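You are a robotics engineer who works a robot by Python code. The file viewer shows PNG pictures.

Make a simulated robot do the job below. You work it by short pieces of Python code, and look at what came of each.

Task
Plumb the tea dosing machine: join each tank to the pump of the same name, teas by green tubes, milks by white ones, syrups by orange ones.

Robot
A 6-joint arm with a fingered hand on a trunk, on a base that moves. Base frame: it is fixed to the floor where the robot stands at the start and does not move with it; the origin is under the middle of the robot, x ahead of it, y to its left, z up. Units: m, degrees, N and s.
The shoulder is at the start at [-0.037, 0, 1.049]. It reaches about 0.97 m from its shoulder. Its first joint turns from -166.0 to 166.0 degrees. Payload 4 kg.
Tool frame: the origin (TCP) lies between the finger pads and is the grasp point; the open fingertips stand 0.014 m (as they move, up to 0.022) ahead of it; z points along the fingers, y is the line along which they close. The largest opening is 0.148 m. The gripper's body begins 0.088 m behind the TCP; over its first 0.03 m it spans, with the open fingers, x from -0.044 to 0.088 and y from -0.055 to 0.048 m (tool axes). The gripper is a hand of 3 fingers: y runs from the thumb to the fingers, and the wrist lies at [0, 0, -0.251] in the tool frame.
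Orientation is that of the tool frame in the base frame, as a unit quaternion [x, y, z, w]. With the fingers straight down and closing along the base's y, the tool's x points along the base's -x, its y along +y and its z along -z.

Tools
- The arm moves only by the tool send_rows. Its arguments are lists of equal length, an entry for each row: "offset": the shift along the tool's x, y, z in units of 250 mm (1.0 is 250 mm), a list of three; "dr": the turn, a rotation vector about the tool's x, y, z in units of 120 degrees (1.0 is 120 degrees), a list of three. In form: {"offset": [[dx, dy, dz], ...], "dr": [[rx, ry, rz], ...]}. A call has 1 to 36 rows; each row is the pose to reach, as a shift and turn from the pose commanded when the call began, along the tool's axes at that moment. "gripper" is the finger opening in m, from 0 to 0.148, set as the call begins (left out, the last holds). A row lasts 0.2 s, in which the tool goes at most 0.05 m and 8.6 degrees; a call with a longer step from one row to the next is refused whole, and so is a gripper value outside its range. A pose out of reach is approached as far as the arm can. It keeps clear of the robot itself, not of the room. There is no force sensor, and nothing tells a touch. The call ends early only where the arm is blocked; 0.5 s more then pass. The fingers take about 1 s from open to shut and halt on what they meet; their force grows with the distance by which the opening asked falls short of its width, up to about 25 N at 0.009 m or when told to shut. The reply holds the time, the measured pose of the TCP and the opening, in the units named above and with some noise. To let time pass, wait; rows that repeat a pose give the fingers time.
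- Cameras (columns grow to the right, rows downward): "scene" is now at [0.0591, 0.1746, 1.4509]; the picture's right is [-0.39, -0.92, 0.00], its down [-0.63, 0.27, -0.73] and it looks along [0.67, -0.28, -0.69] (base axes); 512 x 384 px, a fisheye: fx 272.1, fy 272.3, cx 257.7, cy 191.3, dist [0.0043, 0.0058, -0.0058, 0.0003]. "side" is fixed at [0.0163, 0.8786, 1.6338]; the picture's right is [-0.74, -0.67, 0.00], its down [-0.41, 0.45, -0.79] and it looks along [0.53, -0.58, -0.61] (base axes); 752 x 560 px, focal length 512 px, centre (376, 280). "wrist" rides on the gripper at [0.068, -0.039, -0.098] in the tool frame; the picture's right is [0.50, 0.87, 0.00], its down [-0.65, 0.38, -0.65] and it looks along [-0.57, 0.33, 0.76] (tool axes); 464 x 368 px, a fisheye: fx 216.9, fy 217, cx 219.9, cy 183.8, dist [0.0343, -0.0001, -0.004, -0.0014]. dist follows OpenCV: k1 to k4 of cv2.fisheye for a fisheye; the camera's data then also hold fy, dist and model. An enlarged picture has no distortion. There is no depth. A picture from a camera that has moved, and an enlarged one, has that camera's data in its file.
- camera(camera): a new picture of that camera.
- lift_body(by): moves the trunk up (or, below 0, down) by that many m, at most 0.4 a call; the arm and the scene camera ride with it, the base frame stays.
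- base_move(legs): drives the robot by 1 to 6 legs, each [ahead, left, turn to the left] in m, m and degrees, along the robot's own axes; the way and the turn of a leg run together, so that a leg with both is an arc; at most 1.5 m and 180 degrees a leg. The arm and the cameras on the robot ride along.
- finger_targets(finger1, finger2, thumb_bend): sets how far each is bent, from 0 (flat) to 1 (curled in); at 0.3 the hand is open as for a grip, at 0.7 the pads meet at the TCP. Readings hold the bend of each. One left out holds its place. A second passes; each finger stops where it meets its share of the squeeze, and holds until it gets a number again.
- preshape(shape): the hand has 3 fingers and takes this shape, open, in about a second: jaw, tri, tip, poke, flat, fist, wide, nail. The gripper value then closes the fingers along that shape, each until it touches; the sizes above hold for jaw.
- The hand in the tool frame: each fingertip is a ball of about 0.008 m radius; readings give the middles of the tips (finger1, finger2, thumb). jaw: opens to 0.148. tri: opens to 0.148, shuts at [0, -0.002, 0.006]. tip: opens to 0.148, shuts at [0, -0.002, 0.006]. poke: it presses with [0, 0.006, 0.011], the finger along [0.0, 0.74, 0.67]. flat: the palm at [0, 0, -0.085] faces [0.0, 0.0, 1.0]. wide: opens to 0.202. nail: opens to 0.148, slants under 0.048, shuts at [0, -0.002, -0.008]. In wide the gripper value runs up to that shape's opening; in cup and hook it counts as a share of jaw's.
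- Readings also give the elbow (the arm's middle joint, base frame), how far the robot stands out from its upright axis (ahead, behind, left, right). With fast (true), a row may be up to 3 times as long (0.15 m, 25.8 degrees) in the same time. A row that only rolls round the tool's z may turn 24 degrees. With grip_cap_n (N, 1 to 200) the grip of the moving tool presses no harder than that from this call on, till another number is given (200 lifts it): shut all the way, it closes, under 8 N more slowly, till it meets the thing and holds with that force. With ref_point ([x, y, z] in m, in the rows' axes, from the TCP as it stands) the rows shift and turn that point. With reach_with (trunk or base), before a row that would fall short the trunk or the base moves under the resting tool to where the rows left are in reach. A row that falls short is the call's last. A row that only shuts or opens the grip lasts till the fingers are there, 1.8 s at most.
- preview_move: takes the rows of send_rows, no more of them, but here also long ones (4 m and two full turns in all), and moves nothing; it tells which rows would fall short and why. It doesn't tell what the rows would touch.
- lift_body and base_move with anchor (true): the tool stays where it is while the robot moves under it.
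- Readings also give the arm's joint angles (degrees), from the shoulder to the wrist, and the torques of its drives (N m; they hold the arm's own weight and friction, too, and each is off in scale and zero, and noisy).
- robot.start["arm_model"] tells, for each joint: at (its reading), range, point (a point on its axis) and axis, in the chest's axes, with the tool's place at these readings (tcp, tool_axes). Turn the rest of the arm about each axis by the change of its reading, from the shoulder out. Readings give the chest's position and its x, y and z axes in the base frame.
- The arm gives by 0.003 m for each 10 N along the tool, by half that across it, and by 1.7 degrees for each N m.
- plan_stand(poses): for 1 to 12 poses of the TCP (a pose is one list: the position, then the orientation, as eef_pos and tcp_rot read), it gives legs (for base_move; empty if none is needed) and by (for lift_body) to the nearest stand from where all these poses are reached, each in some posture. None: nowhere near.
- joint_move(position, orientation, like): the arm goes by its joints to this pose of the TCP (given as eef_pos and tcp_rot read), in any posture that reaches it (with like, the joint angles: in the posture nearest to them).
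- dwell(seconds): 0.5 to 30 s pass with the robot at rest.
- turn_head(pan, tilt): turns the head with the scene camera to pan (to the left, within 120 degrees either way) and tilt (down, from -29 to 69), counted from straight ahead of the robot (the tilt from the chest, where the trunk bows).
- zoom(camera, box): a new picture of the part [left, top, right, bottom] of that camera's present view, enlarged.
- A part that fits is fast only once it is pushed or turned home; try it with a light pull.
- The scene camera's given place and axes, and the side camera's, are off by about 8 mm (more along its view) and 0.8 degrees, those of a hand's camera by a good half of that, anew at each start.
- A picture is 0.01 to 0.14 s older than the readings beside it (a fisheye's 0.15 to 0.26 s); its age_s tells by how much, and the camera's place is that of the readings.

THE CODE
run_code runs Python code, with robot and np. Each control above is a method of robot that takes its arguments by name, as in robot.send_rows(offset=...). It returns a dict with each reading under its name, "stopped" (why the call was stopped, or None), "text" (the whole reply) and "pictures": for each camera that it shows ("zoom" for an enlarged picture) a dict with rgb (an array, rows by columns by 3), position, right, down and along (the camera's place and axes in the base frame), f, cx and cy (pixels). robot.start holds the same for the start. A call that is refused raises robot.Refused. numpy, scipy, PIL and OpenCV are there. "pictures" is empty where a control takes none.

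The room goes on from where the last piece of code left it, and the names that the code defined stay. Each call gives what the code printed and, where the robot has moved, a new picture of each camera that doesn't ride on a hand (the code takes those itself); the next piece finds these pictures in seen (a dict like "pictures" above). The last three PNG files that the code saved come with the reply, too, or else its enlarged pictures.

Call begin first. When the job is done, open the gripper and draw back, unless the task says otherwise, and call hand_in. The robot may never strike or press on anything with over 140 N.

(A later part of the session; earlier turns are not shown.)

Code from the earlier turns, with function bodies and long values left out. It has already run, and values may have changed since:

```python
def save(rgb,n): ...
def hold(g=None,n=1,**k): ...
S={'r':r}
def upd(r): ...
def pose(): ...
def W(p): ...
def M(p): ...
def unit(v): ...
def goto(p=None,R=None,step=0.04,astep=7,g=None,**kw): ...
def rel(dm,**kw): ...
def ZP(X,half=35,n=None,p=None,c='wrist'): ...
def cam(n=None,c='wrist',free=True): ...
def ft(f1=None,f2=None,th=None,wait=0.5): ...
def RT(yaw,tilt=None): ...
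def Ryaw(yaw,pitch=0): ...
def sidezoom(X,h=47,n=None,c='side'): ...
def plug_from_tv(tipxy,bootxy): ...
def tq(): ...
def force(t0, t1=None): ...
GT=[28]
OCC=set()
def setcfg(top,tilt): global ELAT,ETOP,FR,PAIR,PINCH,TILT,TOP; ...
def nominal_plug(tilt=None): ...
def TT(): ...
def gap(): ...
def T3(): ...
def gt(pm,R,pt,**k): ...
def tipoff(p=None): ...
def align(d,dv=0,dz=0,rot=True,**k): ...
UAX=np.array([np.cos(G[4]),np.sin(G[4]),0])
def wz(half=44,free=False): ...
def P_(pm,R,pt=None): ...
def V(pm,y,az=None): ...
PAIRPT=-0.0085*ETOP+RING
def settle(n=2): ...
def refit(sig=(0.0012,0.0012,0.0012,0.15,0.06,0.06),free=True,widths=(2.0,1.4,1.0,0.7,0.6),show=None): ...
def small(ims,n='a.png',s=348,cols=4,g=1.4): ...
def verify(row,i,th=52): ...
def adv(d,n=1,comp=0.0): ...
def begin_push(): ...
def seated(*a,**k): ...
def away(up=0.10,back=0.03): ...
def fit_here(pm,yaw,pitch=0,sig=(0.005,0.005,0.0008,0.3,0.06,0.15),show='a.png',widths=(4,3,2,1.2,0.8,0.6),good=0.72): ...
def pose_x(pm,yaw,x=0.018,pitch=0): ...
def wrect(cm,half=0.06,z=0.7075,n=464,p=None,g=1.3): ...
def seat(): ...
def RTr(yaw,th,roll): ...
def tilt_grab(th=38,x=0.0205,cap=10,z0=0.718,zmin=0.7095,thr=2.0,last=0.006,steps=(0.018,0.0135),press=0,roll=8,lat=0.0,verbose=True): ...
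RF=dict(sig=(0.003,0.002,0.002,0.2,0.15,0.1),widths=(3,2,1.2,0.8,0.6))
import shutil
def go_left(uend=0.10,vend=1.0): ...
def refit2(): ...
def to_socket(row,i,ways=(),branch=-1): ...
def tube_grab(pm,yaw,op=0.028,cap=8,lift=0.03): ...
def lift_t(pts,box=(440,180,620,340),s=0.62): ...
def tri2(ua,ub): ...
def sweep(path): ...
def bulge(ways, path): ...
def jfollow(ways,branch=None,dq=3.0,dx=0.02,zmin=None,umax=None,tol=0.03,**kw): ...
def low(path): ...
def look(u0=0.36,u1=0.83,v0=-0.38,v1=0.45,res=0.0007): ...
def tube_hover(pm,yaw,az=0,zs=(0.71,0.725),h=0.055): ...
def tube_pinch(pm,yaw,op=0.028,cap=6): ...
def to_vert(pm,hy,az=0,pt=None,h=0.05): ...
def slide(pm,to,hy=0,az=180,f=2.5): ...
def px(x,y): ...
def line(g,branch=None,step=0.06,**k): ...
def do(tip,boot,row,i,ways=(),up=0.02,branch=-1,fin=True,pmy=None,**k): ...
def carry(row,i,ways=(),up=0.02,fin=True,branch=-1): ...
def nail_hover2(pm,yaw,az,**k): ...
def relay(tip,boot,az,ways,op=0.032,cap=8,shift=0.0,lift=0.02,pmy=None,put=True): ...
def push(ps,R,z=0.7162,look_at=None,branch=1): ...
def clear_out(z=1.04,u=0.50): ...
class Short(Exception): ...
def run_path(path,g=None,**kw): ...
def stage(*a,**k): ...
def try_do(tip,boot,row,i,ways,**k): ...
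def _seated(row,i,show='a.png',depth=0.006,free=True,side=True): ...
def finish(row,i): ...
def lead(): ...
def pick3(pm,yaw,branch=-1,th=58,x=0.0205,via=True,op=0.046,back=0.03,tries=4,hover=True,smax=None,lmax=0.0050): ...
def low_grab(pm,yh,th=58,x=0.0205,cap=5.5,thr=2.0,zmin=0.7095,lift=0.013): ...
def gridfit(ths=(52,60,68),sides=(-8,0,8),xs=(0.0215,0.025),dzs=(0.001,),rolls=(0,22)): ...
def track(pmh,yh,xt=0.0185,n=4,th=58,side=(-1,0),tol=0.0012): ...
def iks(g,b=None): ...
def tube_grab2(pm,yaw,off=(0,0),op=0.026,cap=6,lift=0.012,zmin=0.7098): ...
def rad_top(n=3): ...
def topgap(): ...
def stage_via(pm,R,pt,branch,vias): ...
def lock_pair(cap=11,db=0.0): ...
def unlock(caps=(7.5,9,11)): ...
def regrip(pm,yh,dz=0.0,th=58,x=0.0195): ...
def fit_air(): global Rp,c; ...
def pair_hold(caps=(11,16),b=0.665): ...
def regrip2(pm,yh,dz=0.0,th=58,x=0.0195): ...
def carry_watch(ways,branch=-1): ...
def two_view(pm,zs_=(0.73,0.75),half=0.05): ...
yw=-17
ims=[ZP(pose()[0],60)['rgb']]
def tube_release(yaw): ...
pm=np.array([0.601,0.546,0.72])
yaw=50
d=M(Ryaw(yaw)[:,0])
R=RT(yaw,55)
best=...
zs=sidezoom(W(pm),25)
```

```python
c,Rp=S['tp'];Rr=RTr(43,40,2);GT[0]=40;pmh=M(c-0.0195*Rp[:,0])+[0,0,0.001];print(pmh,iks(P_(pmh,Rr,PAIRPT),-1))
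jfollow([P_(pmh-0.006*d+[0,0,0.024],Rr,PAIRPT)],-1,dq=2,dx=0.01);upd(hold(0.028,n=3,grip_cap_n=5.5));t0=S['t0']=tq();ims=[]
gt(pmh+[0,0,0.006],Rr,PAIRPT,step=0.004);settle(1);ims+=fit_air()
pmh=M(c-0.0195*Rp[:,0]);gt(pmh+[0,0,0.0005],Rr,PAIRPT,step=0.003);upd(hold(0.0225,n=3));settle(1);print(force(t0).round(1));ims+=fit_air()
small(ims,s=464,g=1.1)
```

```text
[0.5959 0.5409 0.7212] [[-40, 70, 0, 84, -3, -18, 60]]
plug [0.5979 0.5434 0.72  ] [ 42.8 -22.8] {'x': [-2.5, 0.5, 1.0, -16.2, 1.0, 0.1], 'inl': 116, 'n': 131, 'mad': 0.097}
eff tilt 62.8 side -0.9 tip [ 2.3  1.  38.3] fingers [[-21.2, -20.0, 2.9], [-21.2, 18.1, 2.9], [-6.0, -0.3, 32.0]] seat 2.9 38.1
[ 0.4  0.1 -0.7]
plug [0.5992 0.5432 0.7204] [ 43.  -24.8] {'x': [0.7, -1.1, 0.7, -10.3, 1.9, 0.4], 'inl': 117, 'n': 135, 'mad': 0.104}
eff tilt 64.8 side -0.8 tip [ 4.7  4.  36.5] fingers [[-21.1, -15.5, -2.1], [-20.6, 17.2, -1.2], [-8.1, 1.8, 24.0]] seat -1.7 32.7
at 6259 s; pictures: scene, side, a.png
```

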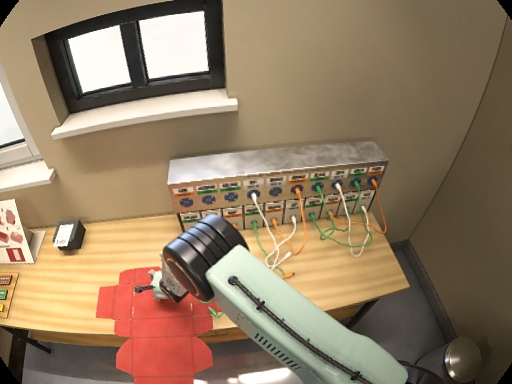

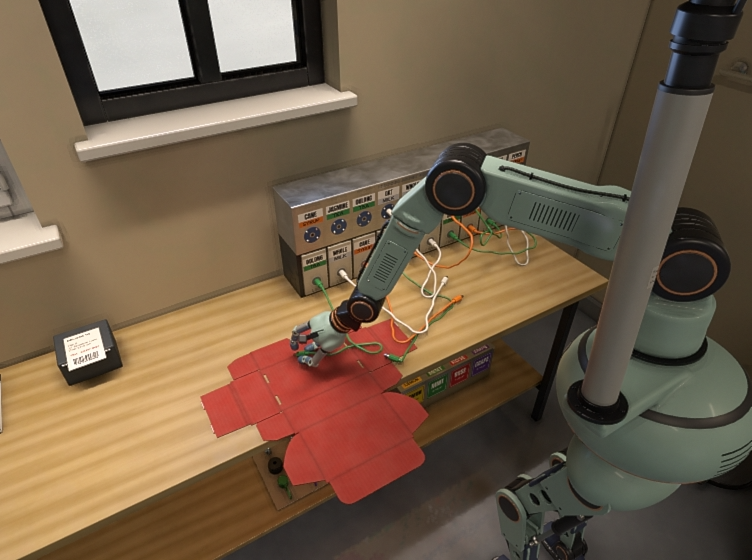

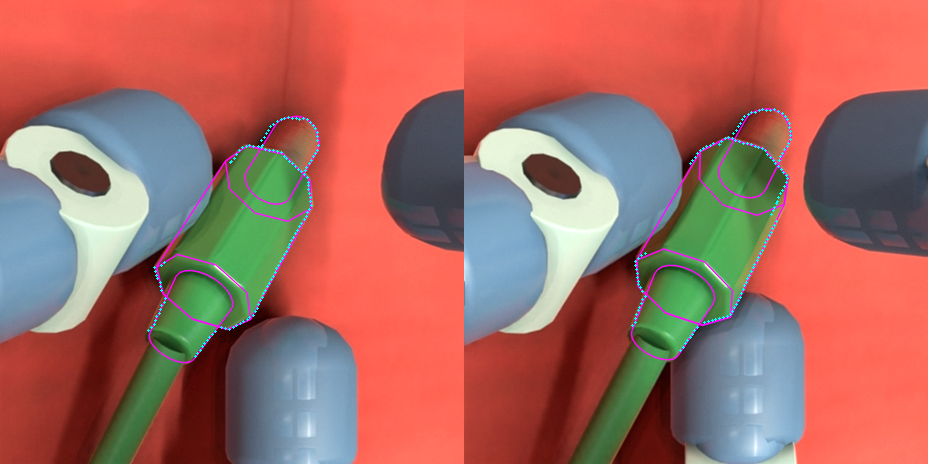

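```python
a=M(Rp[:,0]);dn=-unit(np.cross(a,np.cross([0,0,1],a)));dn*=np.sign(-dn[2])
rel(0.0015*dn+0.001*a,step=0.002);upd(hold(0.018,n=3));settle(1);print(force(t0).round(1));ims=list(fit_air())
upd(hold(n=1,grip_cap_n=11));b=0.66;ft(f1=b,wait=0);ft(f2=0.72,th=0.72,wait=0.5);print(T3(),S['r']['bend']);rel((0,0,0.008),step=0.003);settle(1);refit(**RF);ims+=S['ims'];print('seat %.1f top %.1f'%(seat()*1e3,topgap()*1e3))
def tilt_now(): a=S['h'][1][:,0];return np.degrees(np.arctan2(a[2],a@ETOP))
def top_touch(b,bmax=0.71,target=14.6):
    t_0=tilt_now()
    while b<bmax and topgap()>target*1e-3:
        b+=float(np.clip((topgap()*1e3-target)*0.0054/np.sin(np.radians(60)),0.004,0.015));ft(f1=b,wait=0);refit();print('  b %.3f seat %.1f top %.1f'%(b,seat()*1e3,topgap()*1e3))
        if tilt_now()>t_0+2.5: break
    S['b']=b;return b
b=top_touch(b);ims+=S['ims'];small(ims,s=464,g=1.1)
```

```text
[ 0.5  0.5 -0.8]
plug [0.5994 0.545  0.7208] [ 43.4 -26.8] {'x': [1.1, 1.4, 0.4, 6.2, 2.0, -0.6], 'inl': 87, 'n': 104, 'mad': 0.073}
eff tilt 66.9 side -0.5 tip [ 6.1  4.2 35.7] fingers [[-18.8, -13.6, -2.7], [-19.2, 14.1, -3.1], [-12.2, 0.3, 18.4]] seat -2.9 27.7
[[-6.8, -14.3, 6.8], [-7.7, 12.5, 6.5], [14.9, -0.4, 7.0]] [0.66, 0.66, 0.68]
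refit eff tilt 67.9 side 0.4 tip [ 7.2  5.5 36.6] fingers [[-19.9, -13.0, -3.5], [-20.3, 13.9, -4.1], [-11.4, 0.9, 16.6]] 87 102 0.081 26.9
seat -3.8 top 16.6
refit eff tilt 68.4 side 0.4 tip [ 6.9  5.3 36.9] fingers [[-20.0, -12.9, -3.3], [-20.4, 14.0, -4.0], [-13.3, 1.5, 16.3]] 89 102 0.081 26.9
  b 0.673 seat -3.7 top 16.3
refit eff tilt 70.4 side 0.4 tip [ 5.8  4.6 37.4] fingers [[-19.9, -13.1, -3.1], [-20.2, 13.8, -3.8], [-14.3, 2.5, 13.9]] 78 88 0.086 26.9
  b 0.683 seat -3.4 top 13.9
at 6268 s; pictures: scene, side, a.png
```

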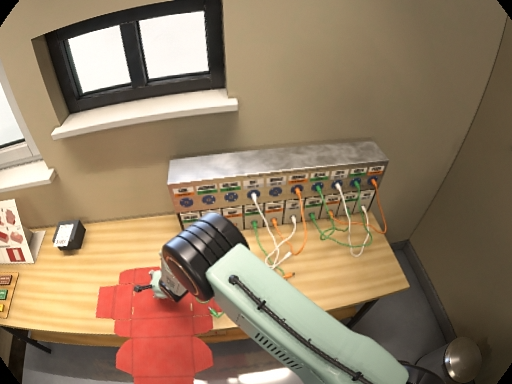

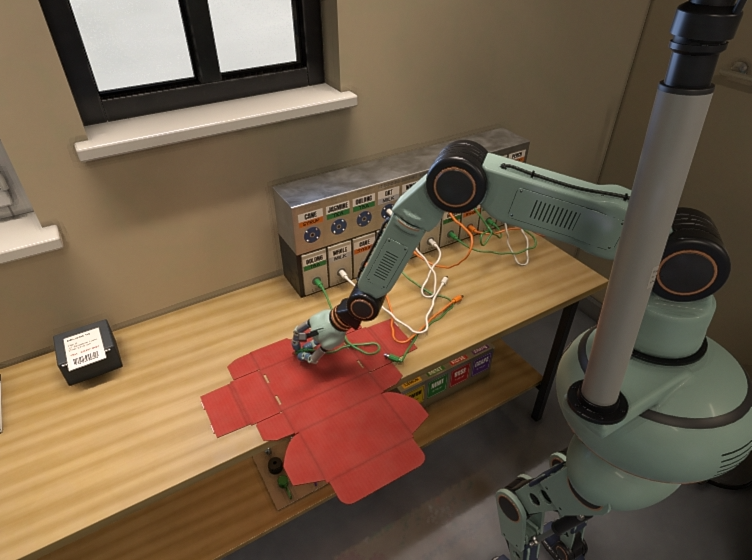

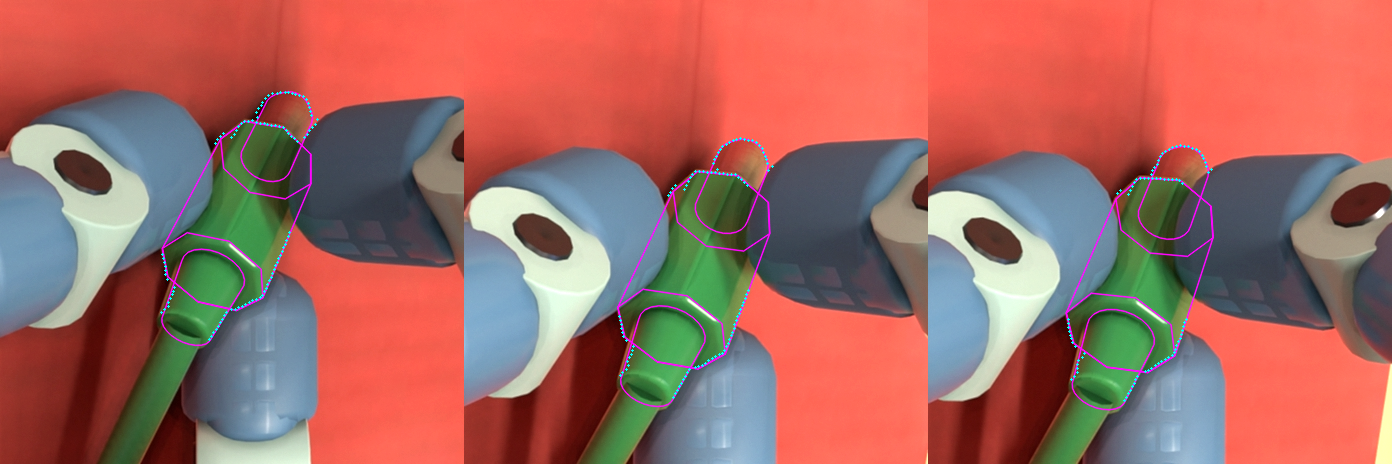

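```python
def carry_watch(ways,branch=-1,tmin=50):
    ims=[];s0=seat()
    for w in ways:
        jfollow([pose_x(w[:3],w[3],pitch=w[4] if len(w)>4 else 0)],branch,dq=2.5,dx=0.014,zmin=0.712,umax=0.80);settle(1)
        if gap()<21: print('LOST at',w);break
        refit(**RF);ims+=S['ims'];print('   seat %.1f top %.1f'%(seat()*1e3,topgap()*1e3))
        if (seat()>s0+0.0016 and seat()>0.0018) or tilt_now()<tmin: print('slipping at',w);break
    else: S['cims']=ims;return True
    S['cims']=ims;return False
WA=[(0.605,0.52,0.78,42,-10),(0.62,0.46,0.84,30,-3),(0.645,0.38,0.89,14),(0.66,0.34,0.905,8),(0.68,0.295,0.912,3),(0.715,0.247,0.907,0)]
print([iks(pose_x(w[:3],w[3]),-1) for w in WA])
rel((0,0,0.015),step=0.006);ok=carry_watch(WA);print(ok);small(S['cims'][-4:],g=1)
```

```text
[[[-38, 73, 0, 98, -2, -64, 57]], [[-38, 63, 0, 109, 10, -67, 56]], [[-37, 55, 0, 115, 25, -66, 55]], [[-34, 53, 0, 117, 29, -66, 54]], [[-30, 51, 0, 117, 30, -65, 54]], [[-24, 52, 0, 114, 27, -63, 54]]]
refit eff tilt 72.0 side -0.2 tip [ 4.5  4.5 38.4] fingers [[-20.2, -12.8, -2.6], [-20.9, 14.1, -3.3], [-15.3, 2.8, 14.5]] 68 82 0.058 26.9
   seat -3.0 top 14.5
refit eff tilt 71.4 side -1.8 tip [ 4.9  5.9 38.6] fingers [[-20.4, -12.7, -3.2], [-21.8, 14.1, -3.9], [-15.8, 3.0, 13.9]] 47 81 0.197 26.9
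   seat -3.5 top 13.9
refit eff tilt 72.5 side 0.4 tip [ 4.7  4.1 38.5] fingers [[-20.4, -13.0, -2.9], [-20.7, 13.9, -3.6], [-15.5, 2.6, 14.3]] 58 88 0.248 26.9
   seat -3.2 top 14.3
refit eff tilt 72.1 side -0.4 tip [ 5.   4.4 37.9] fingers [[-19.8, -13.2, -3.2], [-20.6, 13.6, -3.9], [-15.0, 2.4, 13.9]] 62 85 0.152 26.9
   seat -3.5 top 13.9
refit eff tilt 72.1 side -0.3 tip [ 4.8  4.2 37.8] fingers [[-19.7, -13.3, -2.9], [-20.4, 13.6, -3.6], [-14.9, 2.3, 14.2]] 69 86 0.098 26.9
   seat -3.3 top 14.2
refit eff tilt 72.4 side -0.7 tip [ 4.7  4.3 37.8] fingers [[-19.6, -13.3, -3.1], [-20.4, 13.5, -3.8], [-14.9, 2.3, 14.1]] 73 84 0.074 26.9
   seat -3.4 top 14.1
True
at 6281 s; pictures: scene, side, a.png
```

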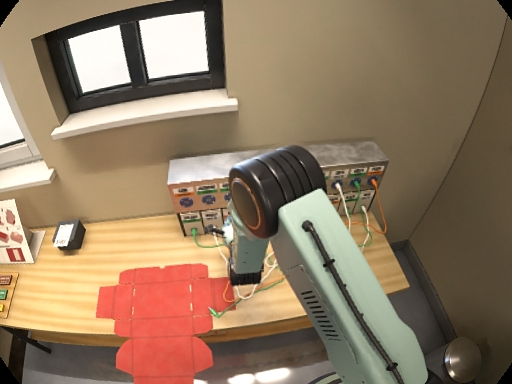

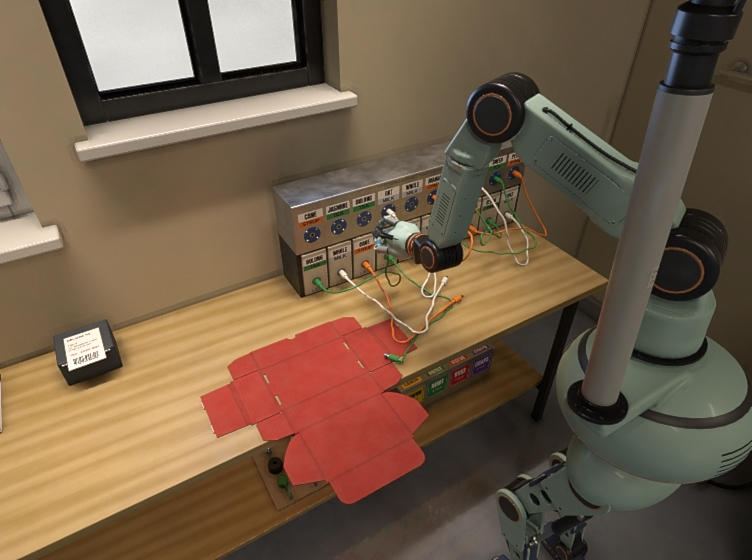

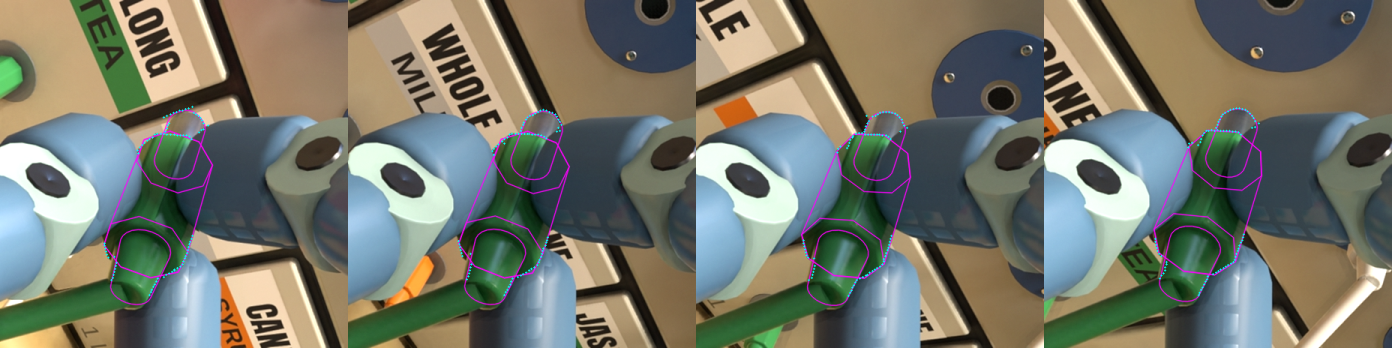

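```python
def xgrip(): ct,Rt=S['h'];return float((ct-TT()[PAIR].mean(0))@Rt[:,0])
def start_watch(maxd=0.016,fmax=9,dz=0.0003,slip=0.003):
    align(0.003,dz=dz,rot=False);settle(1);begin_push();ims=[wz()['rgb']];h0=S['h'];tip0=h0[0]
    while S['tot']<maxd-1e-6:
        F=adv(0.002,comp=0.0003)
        if S['tot']>0.005:
            refit(sig=(0.002,0.0012,0.0012,0.1,0.06,0.06));ims+=S['ims'];sl=float((tip0-S['h'][0])@h0[1][:,0]);print('   ',S['log'][-1],'slip %.1f seat %.1f'%(sl*1e3,seat()*1e3))
            if sl>slip: break
        if -F[0]>fmax or gap()<20: break
    ims.append(wz()['rgb']);print(S['log'],T3(),gap());return ims
to_socket('P',2,[],-1);ims=list(S['ims'])
if S['info']['inl']>42 and np.abs(tipoff()[1:]).max()<0.003 and gap()>22:
    im2=start_watch(maxd=0.014);small(ims[-1:]+im2[:1]+im2[-2:],g=1.2)
else: small(ims)
```

```text
t 6283.4 M [0.7456 0.2476 0.9106] q [-21.6, 55.3, 0.0, 107.1, 23.7, -60.8, 52.9] w 0.0069 err [ 0.8  -0.11  0.37] [0.11 0.16 0.02]
refit eff tilt 72.2 side -0.3 tip [ 4.8  4.2 37.8] fingers [[-19.7, -13.3, -3.0], [-20.4, 13.6, -3.7], [-14.9, 2.3, 14.1]] 80 83 0.068 26.9
sockets ['P2'] off [0.4 0.3 0.5] res 0.0
refit eff tilt 72.3 side -0.0 tip [ 4.9  4.  37.8] fingers [[-19.7, -13.4, -3.0], [-20.2, 13.5, -3.7], [-14.8, 2.2, 14.1]] 69 87 0.074 26.9
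sockets ['P2', 'P1'] off [-0.3  0.5  0.8] res 0.2
tipoff [-10.9   0.4  -0.5]
refit eff tilt 73.0 side 0.4 tip [ 4.6  3.6 37.9] fingers [[-19.7, -13.3, -3.0], [-20.1, 13.5, -3.8], [-15.0, 2.2, 14.2]] 78 90 0.049 26.9
    (6, 4.7, -0.5, 0.5, -0.1) slip 0.0 seat -3.4
refit eff tilt 70.4 side 3.9 tip [ 6.1  2.9 37.6] fingers [[-20.7, -12.6, -2.5], [-19.4, 14.3, -3.2], [-14.2, 2.6, 14.5]] 60 95 0.202 26.9
    (8, 6.4, -1.9, 0.1, -0.2) slip -0.0 seat -2.8
refit eff tilt 72.5 side 3.8 tip [ 4.9  2.3 37.6] fingers [[-20.0, -11.8, -3.1], [-18.9, 14.3, -3.1], [-15.8, 2.7, 15.3]] 72 94 0.121 26.1
    (10, 7.4, -2.7, 0.2, -0.2) slip 0.4 seat -3.1
refit eff tilt 73.2 side 2.6 tip [ 4.   2.5 36.2] fingers [[-18.2, -12.0, -3.3], [-17.6, 14.1, -3.3], [-14.6, 3.6, 15.1]] 76 90 0.086 26.1
    (12, 8.7, -3.6, 0.2, 0.3) slip 1.9 seat -3.3
refit eff tilt 75.4 side 2.9 tip [ 2.8  1.6 34.7] fingers [[-16.3, -12.1, -3.5], [-15.6, 14.0, -3.5], [-13.3, 3.5, 15.0]] 73 91 0.089 26.1
    (14, 12.0, -3.2, 0.3, 0.2) slip 3.8 seat -3.5
[(2, 0.6, 0.5, 0.1, -0.3), (4, 2.6, 0.5, 0.3, -0.2), (6, 4.7, -0.5, 0.5, -0.1), (8, 6.4, -1.9, 0.1, -0.2), (10, 7.4, -2.7, 0.2, -0.2), (12, 8.7, -3.6, 0.2, 0.3), (14, 12.0, -3.2, 0.3, 0.2)] [[-7.5, -13.6, 7.1], [-7.7, 12.5, 6.5], [10.9, 2.1, 4.6]] 26.1
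at 6292 s; pictures: scene, side, a.png
```

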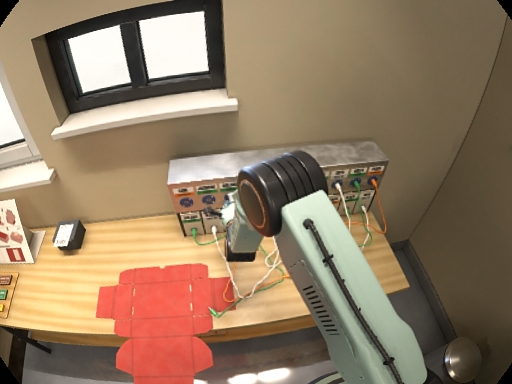

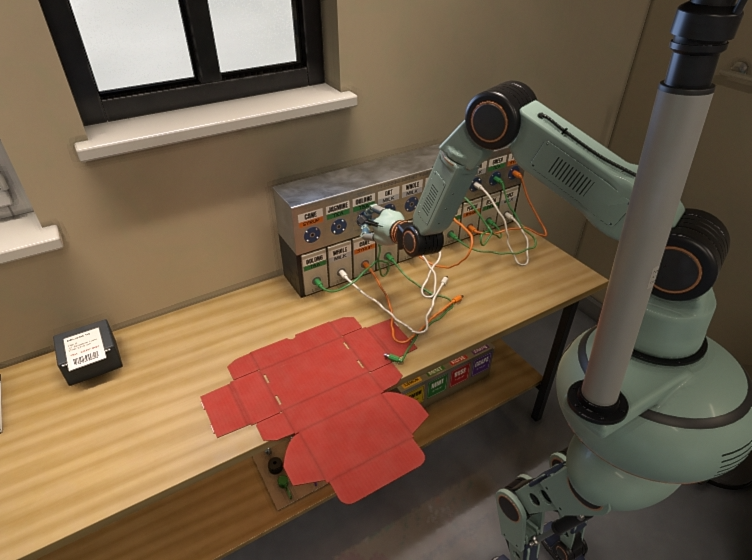

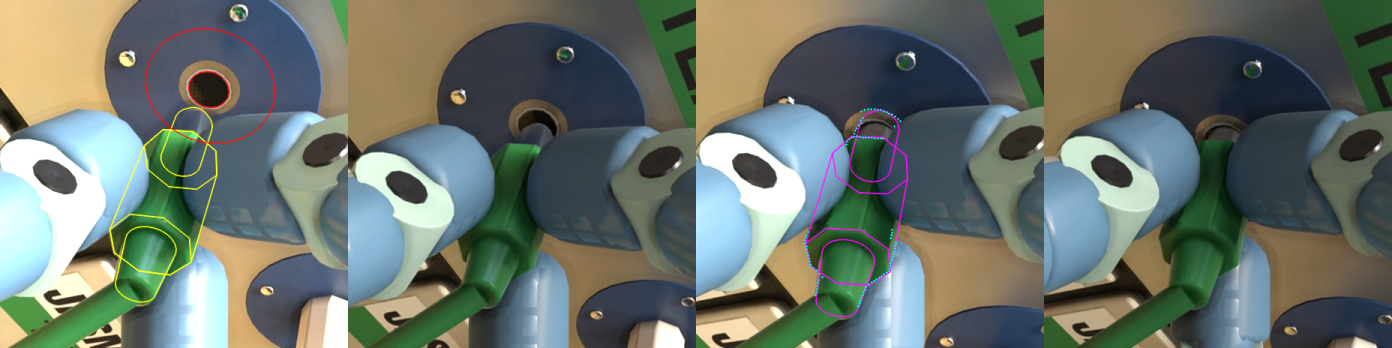

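```python
def squeeze_push(caps=(8,11,14),maxd=0.008,fmax=11):
    ims=[]
    for cap in caps: upd(hold(0.0,n=3,grip_cap_n=cap));upd(hold(n=1))
    print('squeezed',force(S['t0']).round(1),T3(),gap());ims.append(wz()['rgb']);S['F']=force(S['t0']);t1=S['tot']
    while S['tot']<t1+maxd-1e-6 and gap()>20:
        F=adv(0.002,comp=0.0003)
        if -F[0]>fmax: break
    ims.append(wz()['rgb']);print(S['log'],T3(),gap());return ims
ims=squeeze_push();c,Rq=seated('P',2,None,depth=0.006,side=False);small(ims+S['ims'],s=464,g=1.3)
```

```text
squeezed [-2.1  0.8  0.7] [[-7.8, -13.5, 5.0], [-6.8, 11.1, 6.2], [10.0, 1.4, 4.7]] 24.6
[(2, 0.6, 0.5, 0.1, -0.3), (4, 2.6, 0.5, 0.3, -0.2), (6, 4.7, -0.5, 0.5, -0.1), (8, 6.4, -1.9, 0.1, -0.2), (10, 7.4, -2.7, 0.2, -0.2), (12, 8.7, -3.6, 0.2, 0.3), (14, 12.0, -3.2, 0.3, 0.2), (16, 13.0, -4.4, 0.1, 1.7), (18, 14.6, -4.1, 0.8, 0.6), (20, 15.9, -8.8, 0.1, 1.4), (22, 15.7, -8.8, 0.0, 0.7)] [[-7.8, -13.5, 5.0], [-6.2, 9.9, 6.0], [9.0, 0.8, 4.5]] 23.5
body front to face 2.2 mm v,z [-0.2  0.7] [ 2.9 -2.5] {'x': [3.8, -0.4, 1.6, 6.8, 3.6, 1.8], 'inl': 41, 'n': 49, 'mad': 0.061}
at 6299 s; pictures: scene, side, a.png
```

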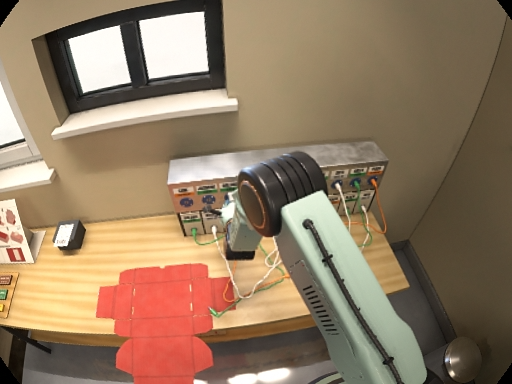

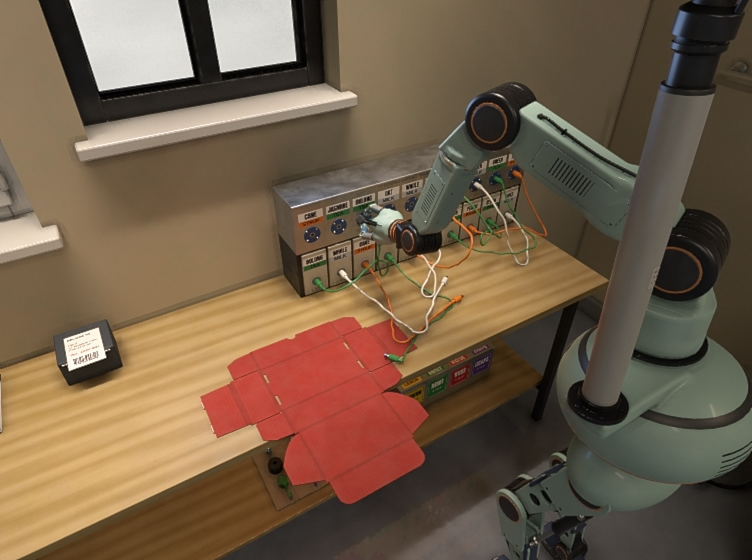

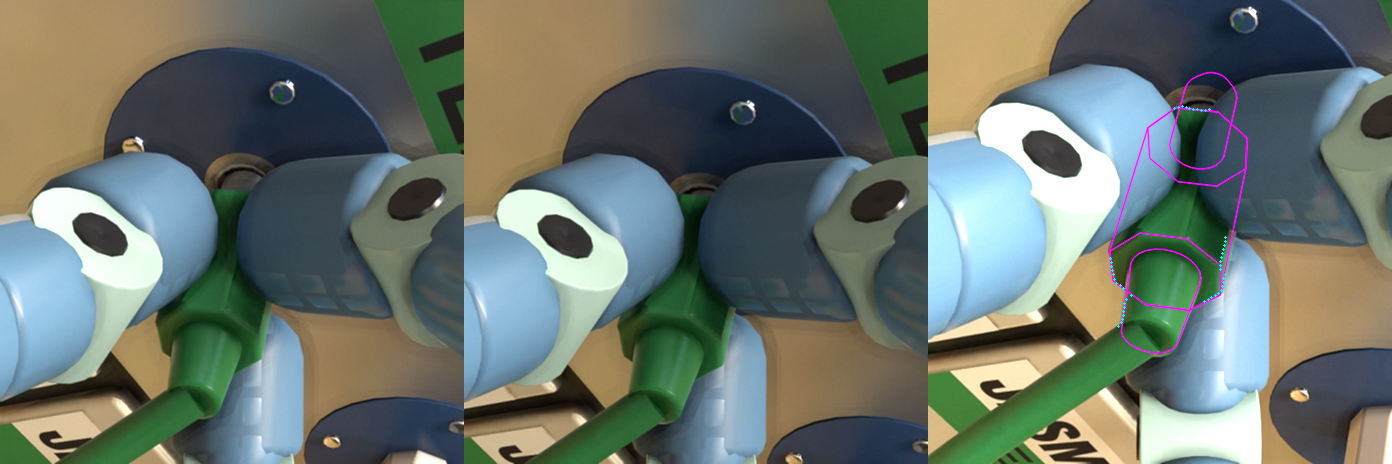

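```python
def click_push(maxd=0.014,fmax=22):
    upd(hold(0.0,n=2,grip_cap_n=16));click=False;Fp=S['F'][0];t1=S['tot']
    while S['tot']<t1+maxd and gap()>20:
        F=adv(0.002,comp=0.0004)
        if Fp<-8 and F[0]>Fp+1.5: click=True
        Fp=F[0]
        if F[0]<-(17 if click else fmax): break
    print('click',click,S['log'][-8:],T3());im=wz()['rgb']
    rel(UAX*max(-0.012,F[0]*0.0004),step=0.004);upd(hold(0.024,n=3));rel(-UAX*0.012,step=0.005);upd(hold(0.04,n=2));return [im]
ims=click_push();c,Rq=verify('P',2);small(ims+S['ims'],s=464,g=1.2);print(S['sinl'])
```

```text
click True [(18, 14.6, -4.1, 0.8, 0.6), (20, 15.9, -8.8, 0.1, 1.4), (22, 15.7, -8.8, 0.0, 0.7), (24, 17.5, -12.4, 0.0, 1.2), (26, 17.9, -15.3, 0.2, 1.5), (28, 18.3, -18.4, 0.6, -0.4), (30, 23.3, -14.4, 1.1, -0.4), (32, 23.5, -18.6, 1.1, 0.3)] [[-7.7, -12.1, 6.9], [-6.2, 9.9, 6.0], [8.4, 2.5, 3.7]]
body front to face -1.2 mm v,z [-0.2  0.7] [ 0.7 -1.2] {'x': [4.2, 0.0, 1.1, 5.1, 1.5, 0.4], 'inl': 113, 'n': 113, 'mad': 0.066}
113
at 6311 s; pictures: scene, side, a.png
```

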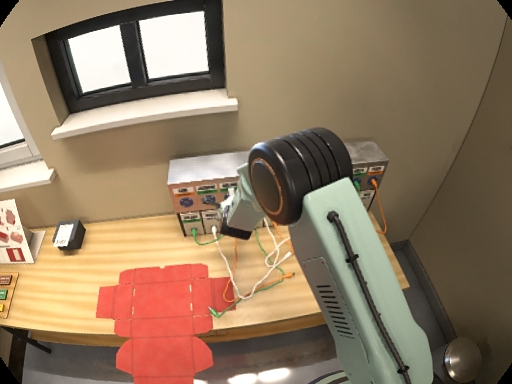

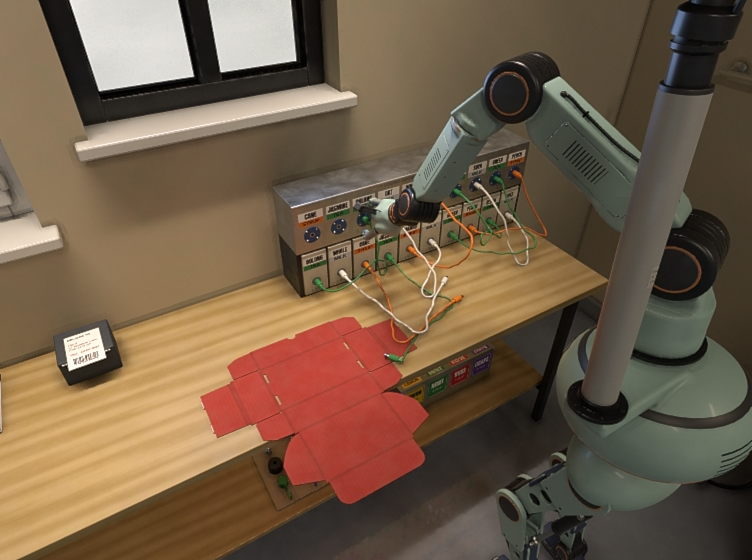

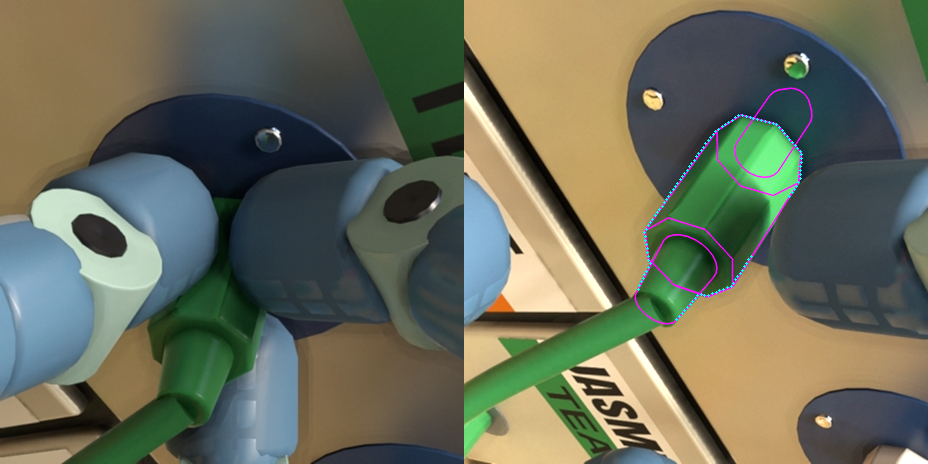

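```python
OCC.add(('P',2));away(0.10,0.07);look(0.42,0.82,-0.02,0.48,res=0.0005)
zs=sidezoom(W((0.62,0.25,0.78)),70);save(zs['rgb'],'b.png')
```

```text
at 6320 s; pictures: scene, side, a.png, b.png
```

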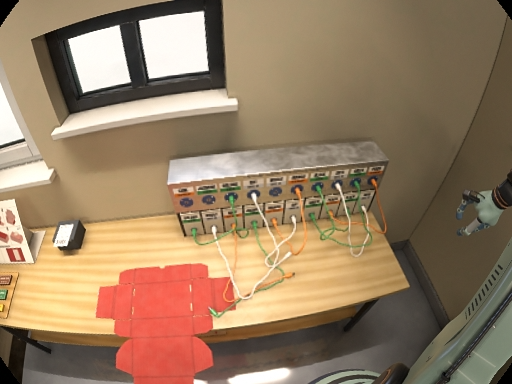

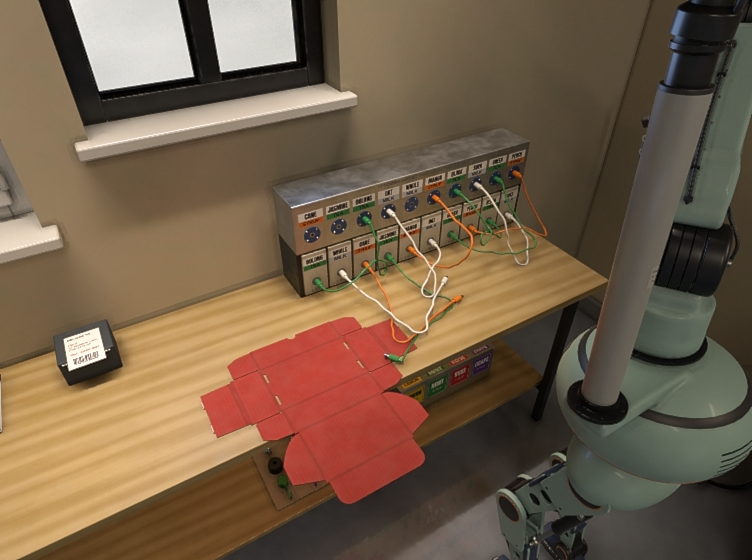

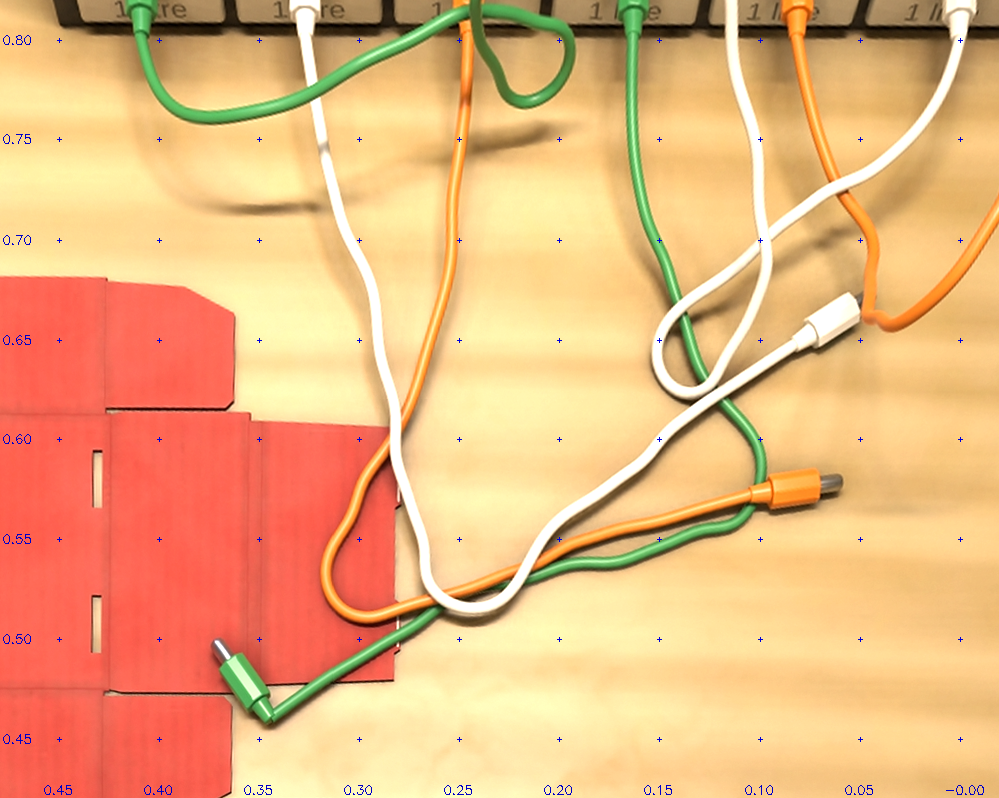

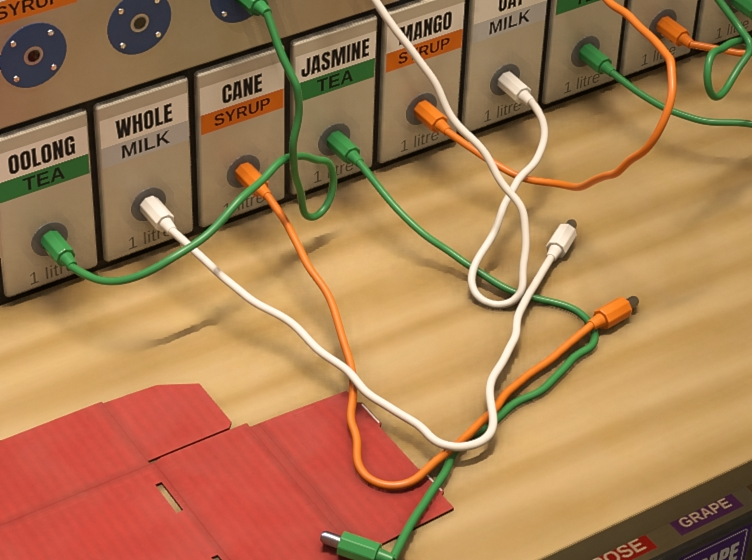

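```python
pm,yaw=plug_from_tv((843,482),(750,495));print(pm,yaw);R=RT(-78,40)
for q in [(pm[0],pm[1],0.712,-80,40),(0.49,0.08,0.712,-100,40),(0.49,0.09,0.712,-100,58),(0.50,0.12,0.80,-80,62),(0.52,0.22,0.85,-40,62),(0.56,0.33,0.90,-10,62),(0.65,0.40,0.92,0,62),(0.77,0.403,0.904,0,70)]: print(q,iks(P_(q[:3],RT(q[3],q[4]),PAIRPT),-1))
upd(hold(0.04,n=1));stage(np.array([0.48,0.10,0.8]),R,PAIRPT,-1);line(P_((0.48,0.11,0.82),R,PAIRPT),-1);line(P_((0.52,0.105,0.755),R,PAIRPT),-1)
line(P_((0.562,0.09,0.745),R,PAIRPT),-1);upd(hold(0.05,n=2));settle(2)
fit_here(pm,yaw,show=None);small(S['ims']+[cam()['rgb'][:,48:416]],s=464,g=1)
```

```text
[0.5751 0.0862 0.712 ] -82.04247477308292
(np.float64(0.5751270247130018), np.float64(0.0862066693608332), 0.712, -80, 40) [[-19, 68, 0, 92, 114, -46, 39]]
(0.49, 0.08, 0.712, -100, 40) [[-20, 66, 0, 99, 127, -47, 49]]
(0.49, 0.09, 0.712, -100, 58) [[-26, 77, 0, 84, 131, -69, 49]]
(0.5, 0.12, 0.8, -80, 62) [[-34, 65, 0, 101, 117, -69, 51]]
(0.52, 0.22, 0.85, -40, 62) [[-46, 56, 0, 118, 87, -65, 57]]
(0.56, 0.33, 0.9, -10, 62) [[-48, 48, 0, 122, 61, -62, 52]]
(0.65, 0.4, 0.92, 0, 62) [[-43, 49, 0, 107, 54, -51, 39]]
(0.77, 0.403, 0.904, 0, 70) [[-36, 61, 0, 86, 47, -50, 35]]
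plug [0.5735 0.0858 0.7125] [-80.6  -6. ] {'x': [0.2, -1.6, 0.5, -0.0, 6.0, 1.4], 'inl': 102, 'n': 117, 'mad': 0.077}
at 6333 s; pictures: scene, side, a.png
```

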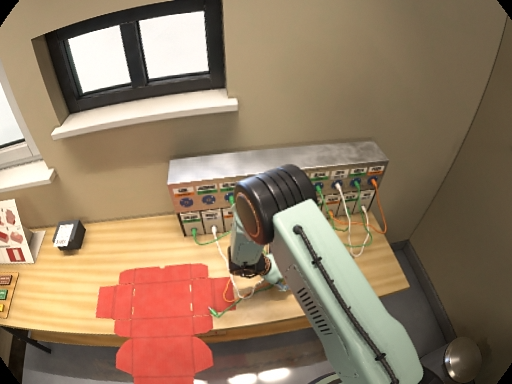

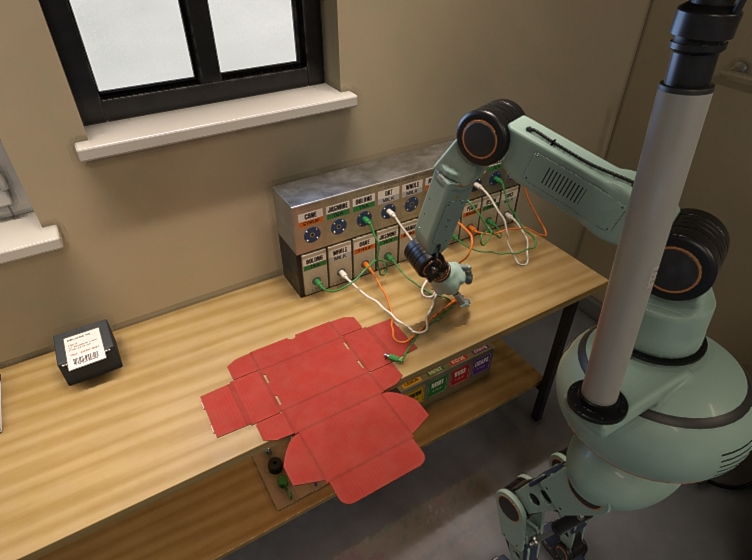

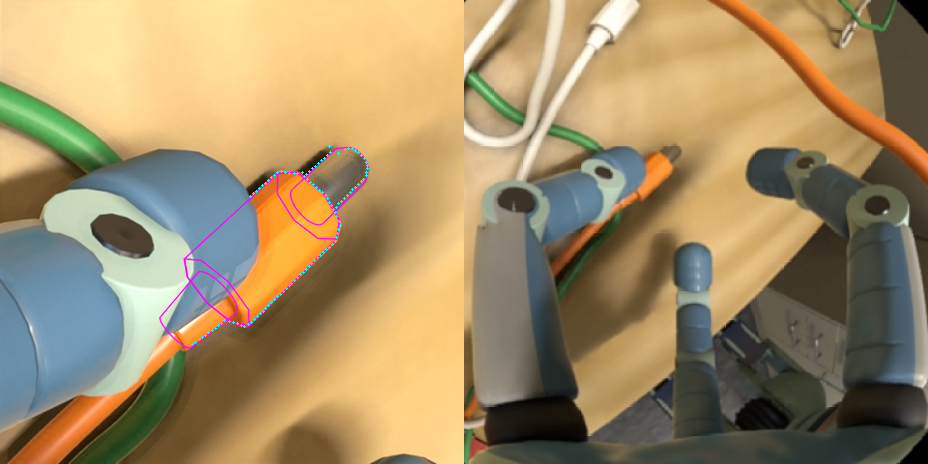

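```python
tilt_grab(th=40,x=0.010,cap=5.5,roll=2,steps=(0.018,),last=0.018,verbose=True);lock_pair(cap=9)
rel((0,0,0.006),step=0.002);upd(hold(n=1));print(gap());ims=[wz()['rgb']]
if gap()>22:
    z=M(S['cmd'][0]+S['cmd'][1]@PAIRPT)[2];print(z)
    jfollow([P_((0.565,0.068,z),RTr(-82,40,2),PAIRPT),P_((0.52,0.068,z),RTr(-92,41,2),PAIRPT),P_((0.475,0.08,z),RTr(-100,42,2),PAIRPT)],-1,dq=1.5,dx=0.008);upd(hold(n=2));print(gap());ims+=[wz()['rgb']]
zs=sidezoom(W((0.53,0.2,0.72)),50);small(ims+[zs['rgb'][48:512,144:608]],s=464,g=1)
```

```text
[(0.7148, 0.7), (0.714, 2.9)] [[-9.6, -14.8, 2.9], [-10.4, 16.6, 3.6], [12.5, 0.0, 22.4]]
0.018 (0.7119, 5.9) [[-9.4, -13.7, 3.0], [-9.7, 14.0, 4.1], [8.4, 0.5, 19.3]]
shut [ 1.2 -0.3  5.3] 0.0172 [[-9.1, -14.1, 3.1], [-9.7, 14.0, 4.2], [8.4, 0.5, 19.4]] 28.1
locked [[-6.3, -15.9, 7.1], [-7.2, 11.3, 6.5], [16.9, 0.9, 5.5]] 27.2 [0.65, 0.65, 0.68]
27.4
0.7179002105557284
27.4
at 6358 s; pictures: scene, side, a.png
```

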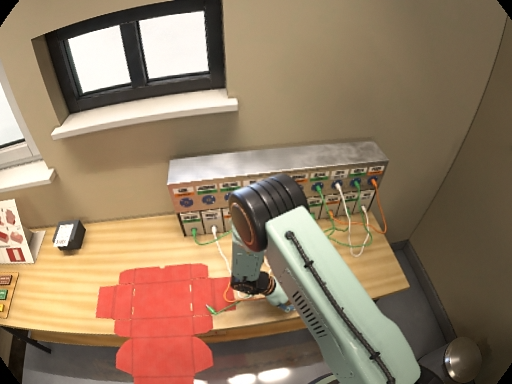

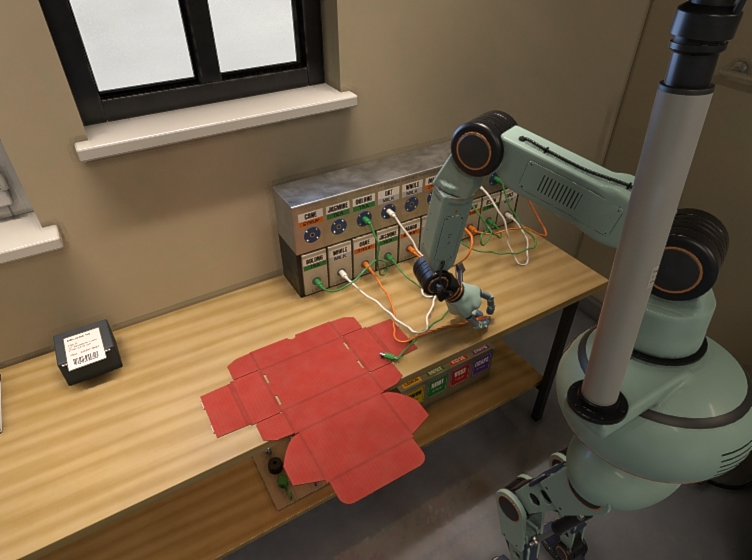

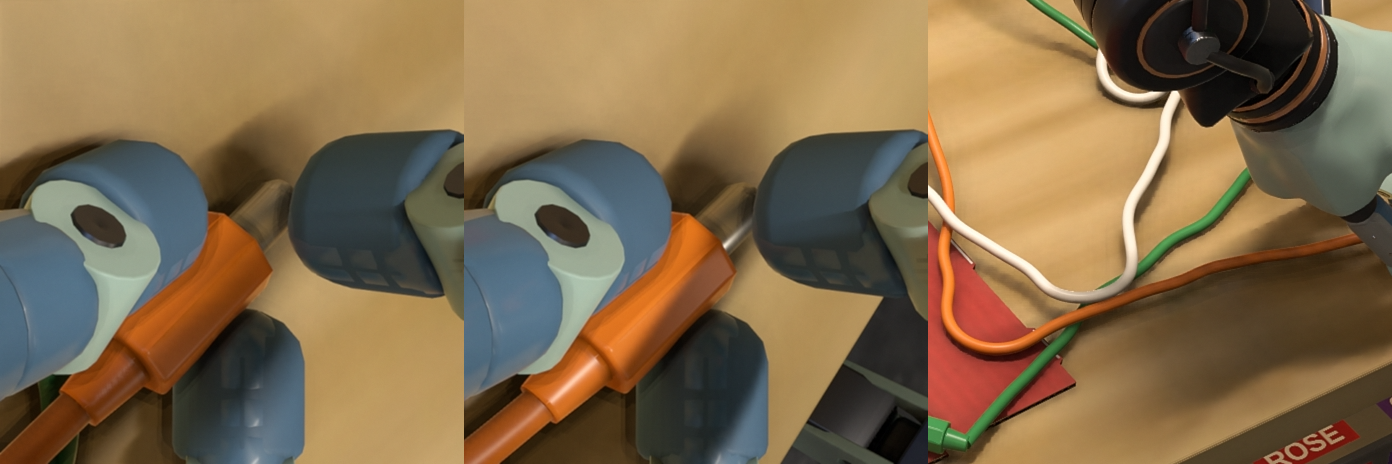

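```python
yh=-100;pmh=np.array([0.475,0.08,0.7135]);gt(pmh,RTr(yh,44,2),PAIRPT,step=0.002);upd(hold(0.0225,n=3));pmh[2]=0.7145;gt(pmh,RTr(yh,47,2),PAIRPT,astep=2);settle(1)
fit_here((0.476,0.084,0.7125),-102,show=None)
pmh=track(pmh,yh,xt=0.0190,n=5,th=47);c,Rp=S['tp'];print('x',(M(c)-pmh)@M(Rp[:,0]))
```

```text
plug [0.477  0.0819 0.7128] [-109.5   -2.3] {'x': [1.8, 1.4, 0.3, -0.9, 2.4, -7.5], 'inl': 120, 'n': 134, 'mad': 0.068}
x 11.5 [0.475  0.08   0.7145]
plug [0.4751 0.0828 0.7129] [-111.9   -2.7] {'x': [-0.2, -2.0, -0.6, -2.3, 2.7, -2.3], 'inl': 122, 'n': 124, 'mad': 0.052}
x 19.0 [0.478  0.0871 0.7145]
x 0.0190930457652919
at 6364 s; pictures: scene, side, a.png
```

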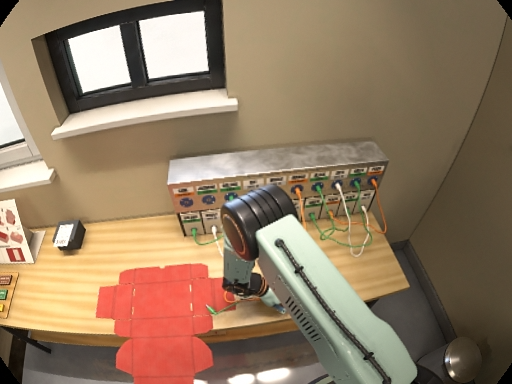

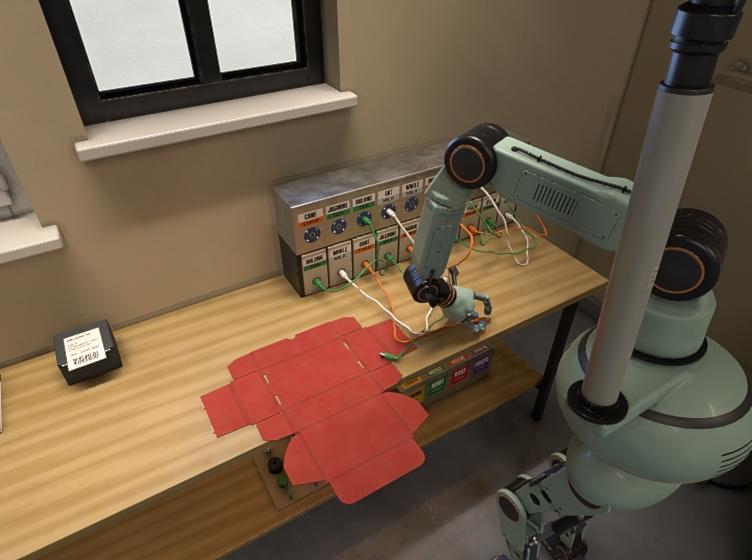

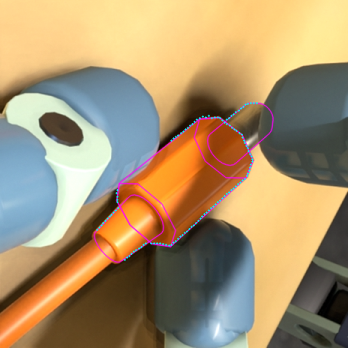

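```python
def low_pair(pm,yh,th=47,cap=8,thr=2.0,zmin=0.7095,lift=0.012,dz=0.0,b=0.645):
    c,Rp=S['tp'];R=RTr(yh,th,2);pm=np.array(pm,float);GT[0]=th
    pm[2]=0.716+dz;upd(hold(n=1,grip_cap_n=5.5));gt(pm,R,PAIRPT,step=0.003,astep=2);upd(hold(n=3));t0=S['t0']=tq();log=[]
    for z in np.arange(0.7152+dz,zmin-1e-5,-0.0008):
        pm[2]=z;gt(pm,R,PAIRPT);upd(hold(n=1));F=force(t0);log.append((round(float(z),4),round(float(F[2]),1)))
        if F[2]>thr: break
    print(log);upd(hold(0.018,n=2));upd(hold(n=1))
    for k in range(3):
        if force(t0)[2]>thr+1 or pm[2]<zmin-0.004: break
        pm[2]-=0.0007;gt(pm,R,PAIRPT);upd(hold(n=1))
    upd(hold(n=1,grip_cap_n=cap));ft(f1=b,wait=0);ft(f2=0.72,th=0.72,wait=0);S['b']=b;S['zt']=pm[2]
    rel((0,0,lift),step=0.003);settle(1);Rn=nominal_plug(th)[1];S['h']=(TT()[PAIR].mean(0)+0.02*Rn[:,0]-0.0015*Rn[:,2],Rn);refit(**RF)
    if S['info']['inl']<0.72*S['info']['n']: gridfit(ths=(th-4,th+4),sides=(-4,4),xs=(0.020,),dzs=(0.001,))
    print('seat %.1f top %.1f x %.1f'%(seat()*1e3,topgap()*1e3,xgrip()*1e3));return gap()>23
ok=low_pair(M(c-0.019*Rp[:,0]),-108,th=47);ims=list(S['ims'])
if ok:
    jfollow([P_((0.505,0.115,0.73),RTr(-88,47,2),PAIRPT),P_((0.522,0.135,0.73),RTr(-75,47,2),PAIRPT)],-1,dq=1.5,dx=0.008);settle(2);refit(**RF);ims+=S['ims']
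    ims+=[wrect((0.545,0.14),0.05,0.7078,g=1.2)]
small(ims,s=464,g=1)
```

```text
[(0.7152, 0.2), (0.7144, 1.4), (0.7136, 3.2)]
refit eff tilt 50.1 side -6.9 tip [ 7.9 12.4 35.5] fingers [[-20.4, -13.3, 1.8], [-22.1, 13.5, 2.9], [-6.5, 5.2, 22.5]] 88 87 0.041 26.9
seat 2.4 top 22.5 x 21.3
refit eff tilt 50.4 side -7.8 tip [ 7.5 12.9 35.6] fingers [[-20.3, -13.2, 1.8], [-22.4, 13.6, 2.9], [-6.7, 5.6, 22.6]] 54 71 0.09 26.9
at 6380 s; pictures: scene, side, a.png
```

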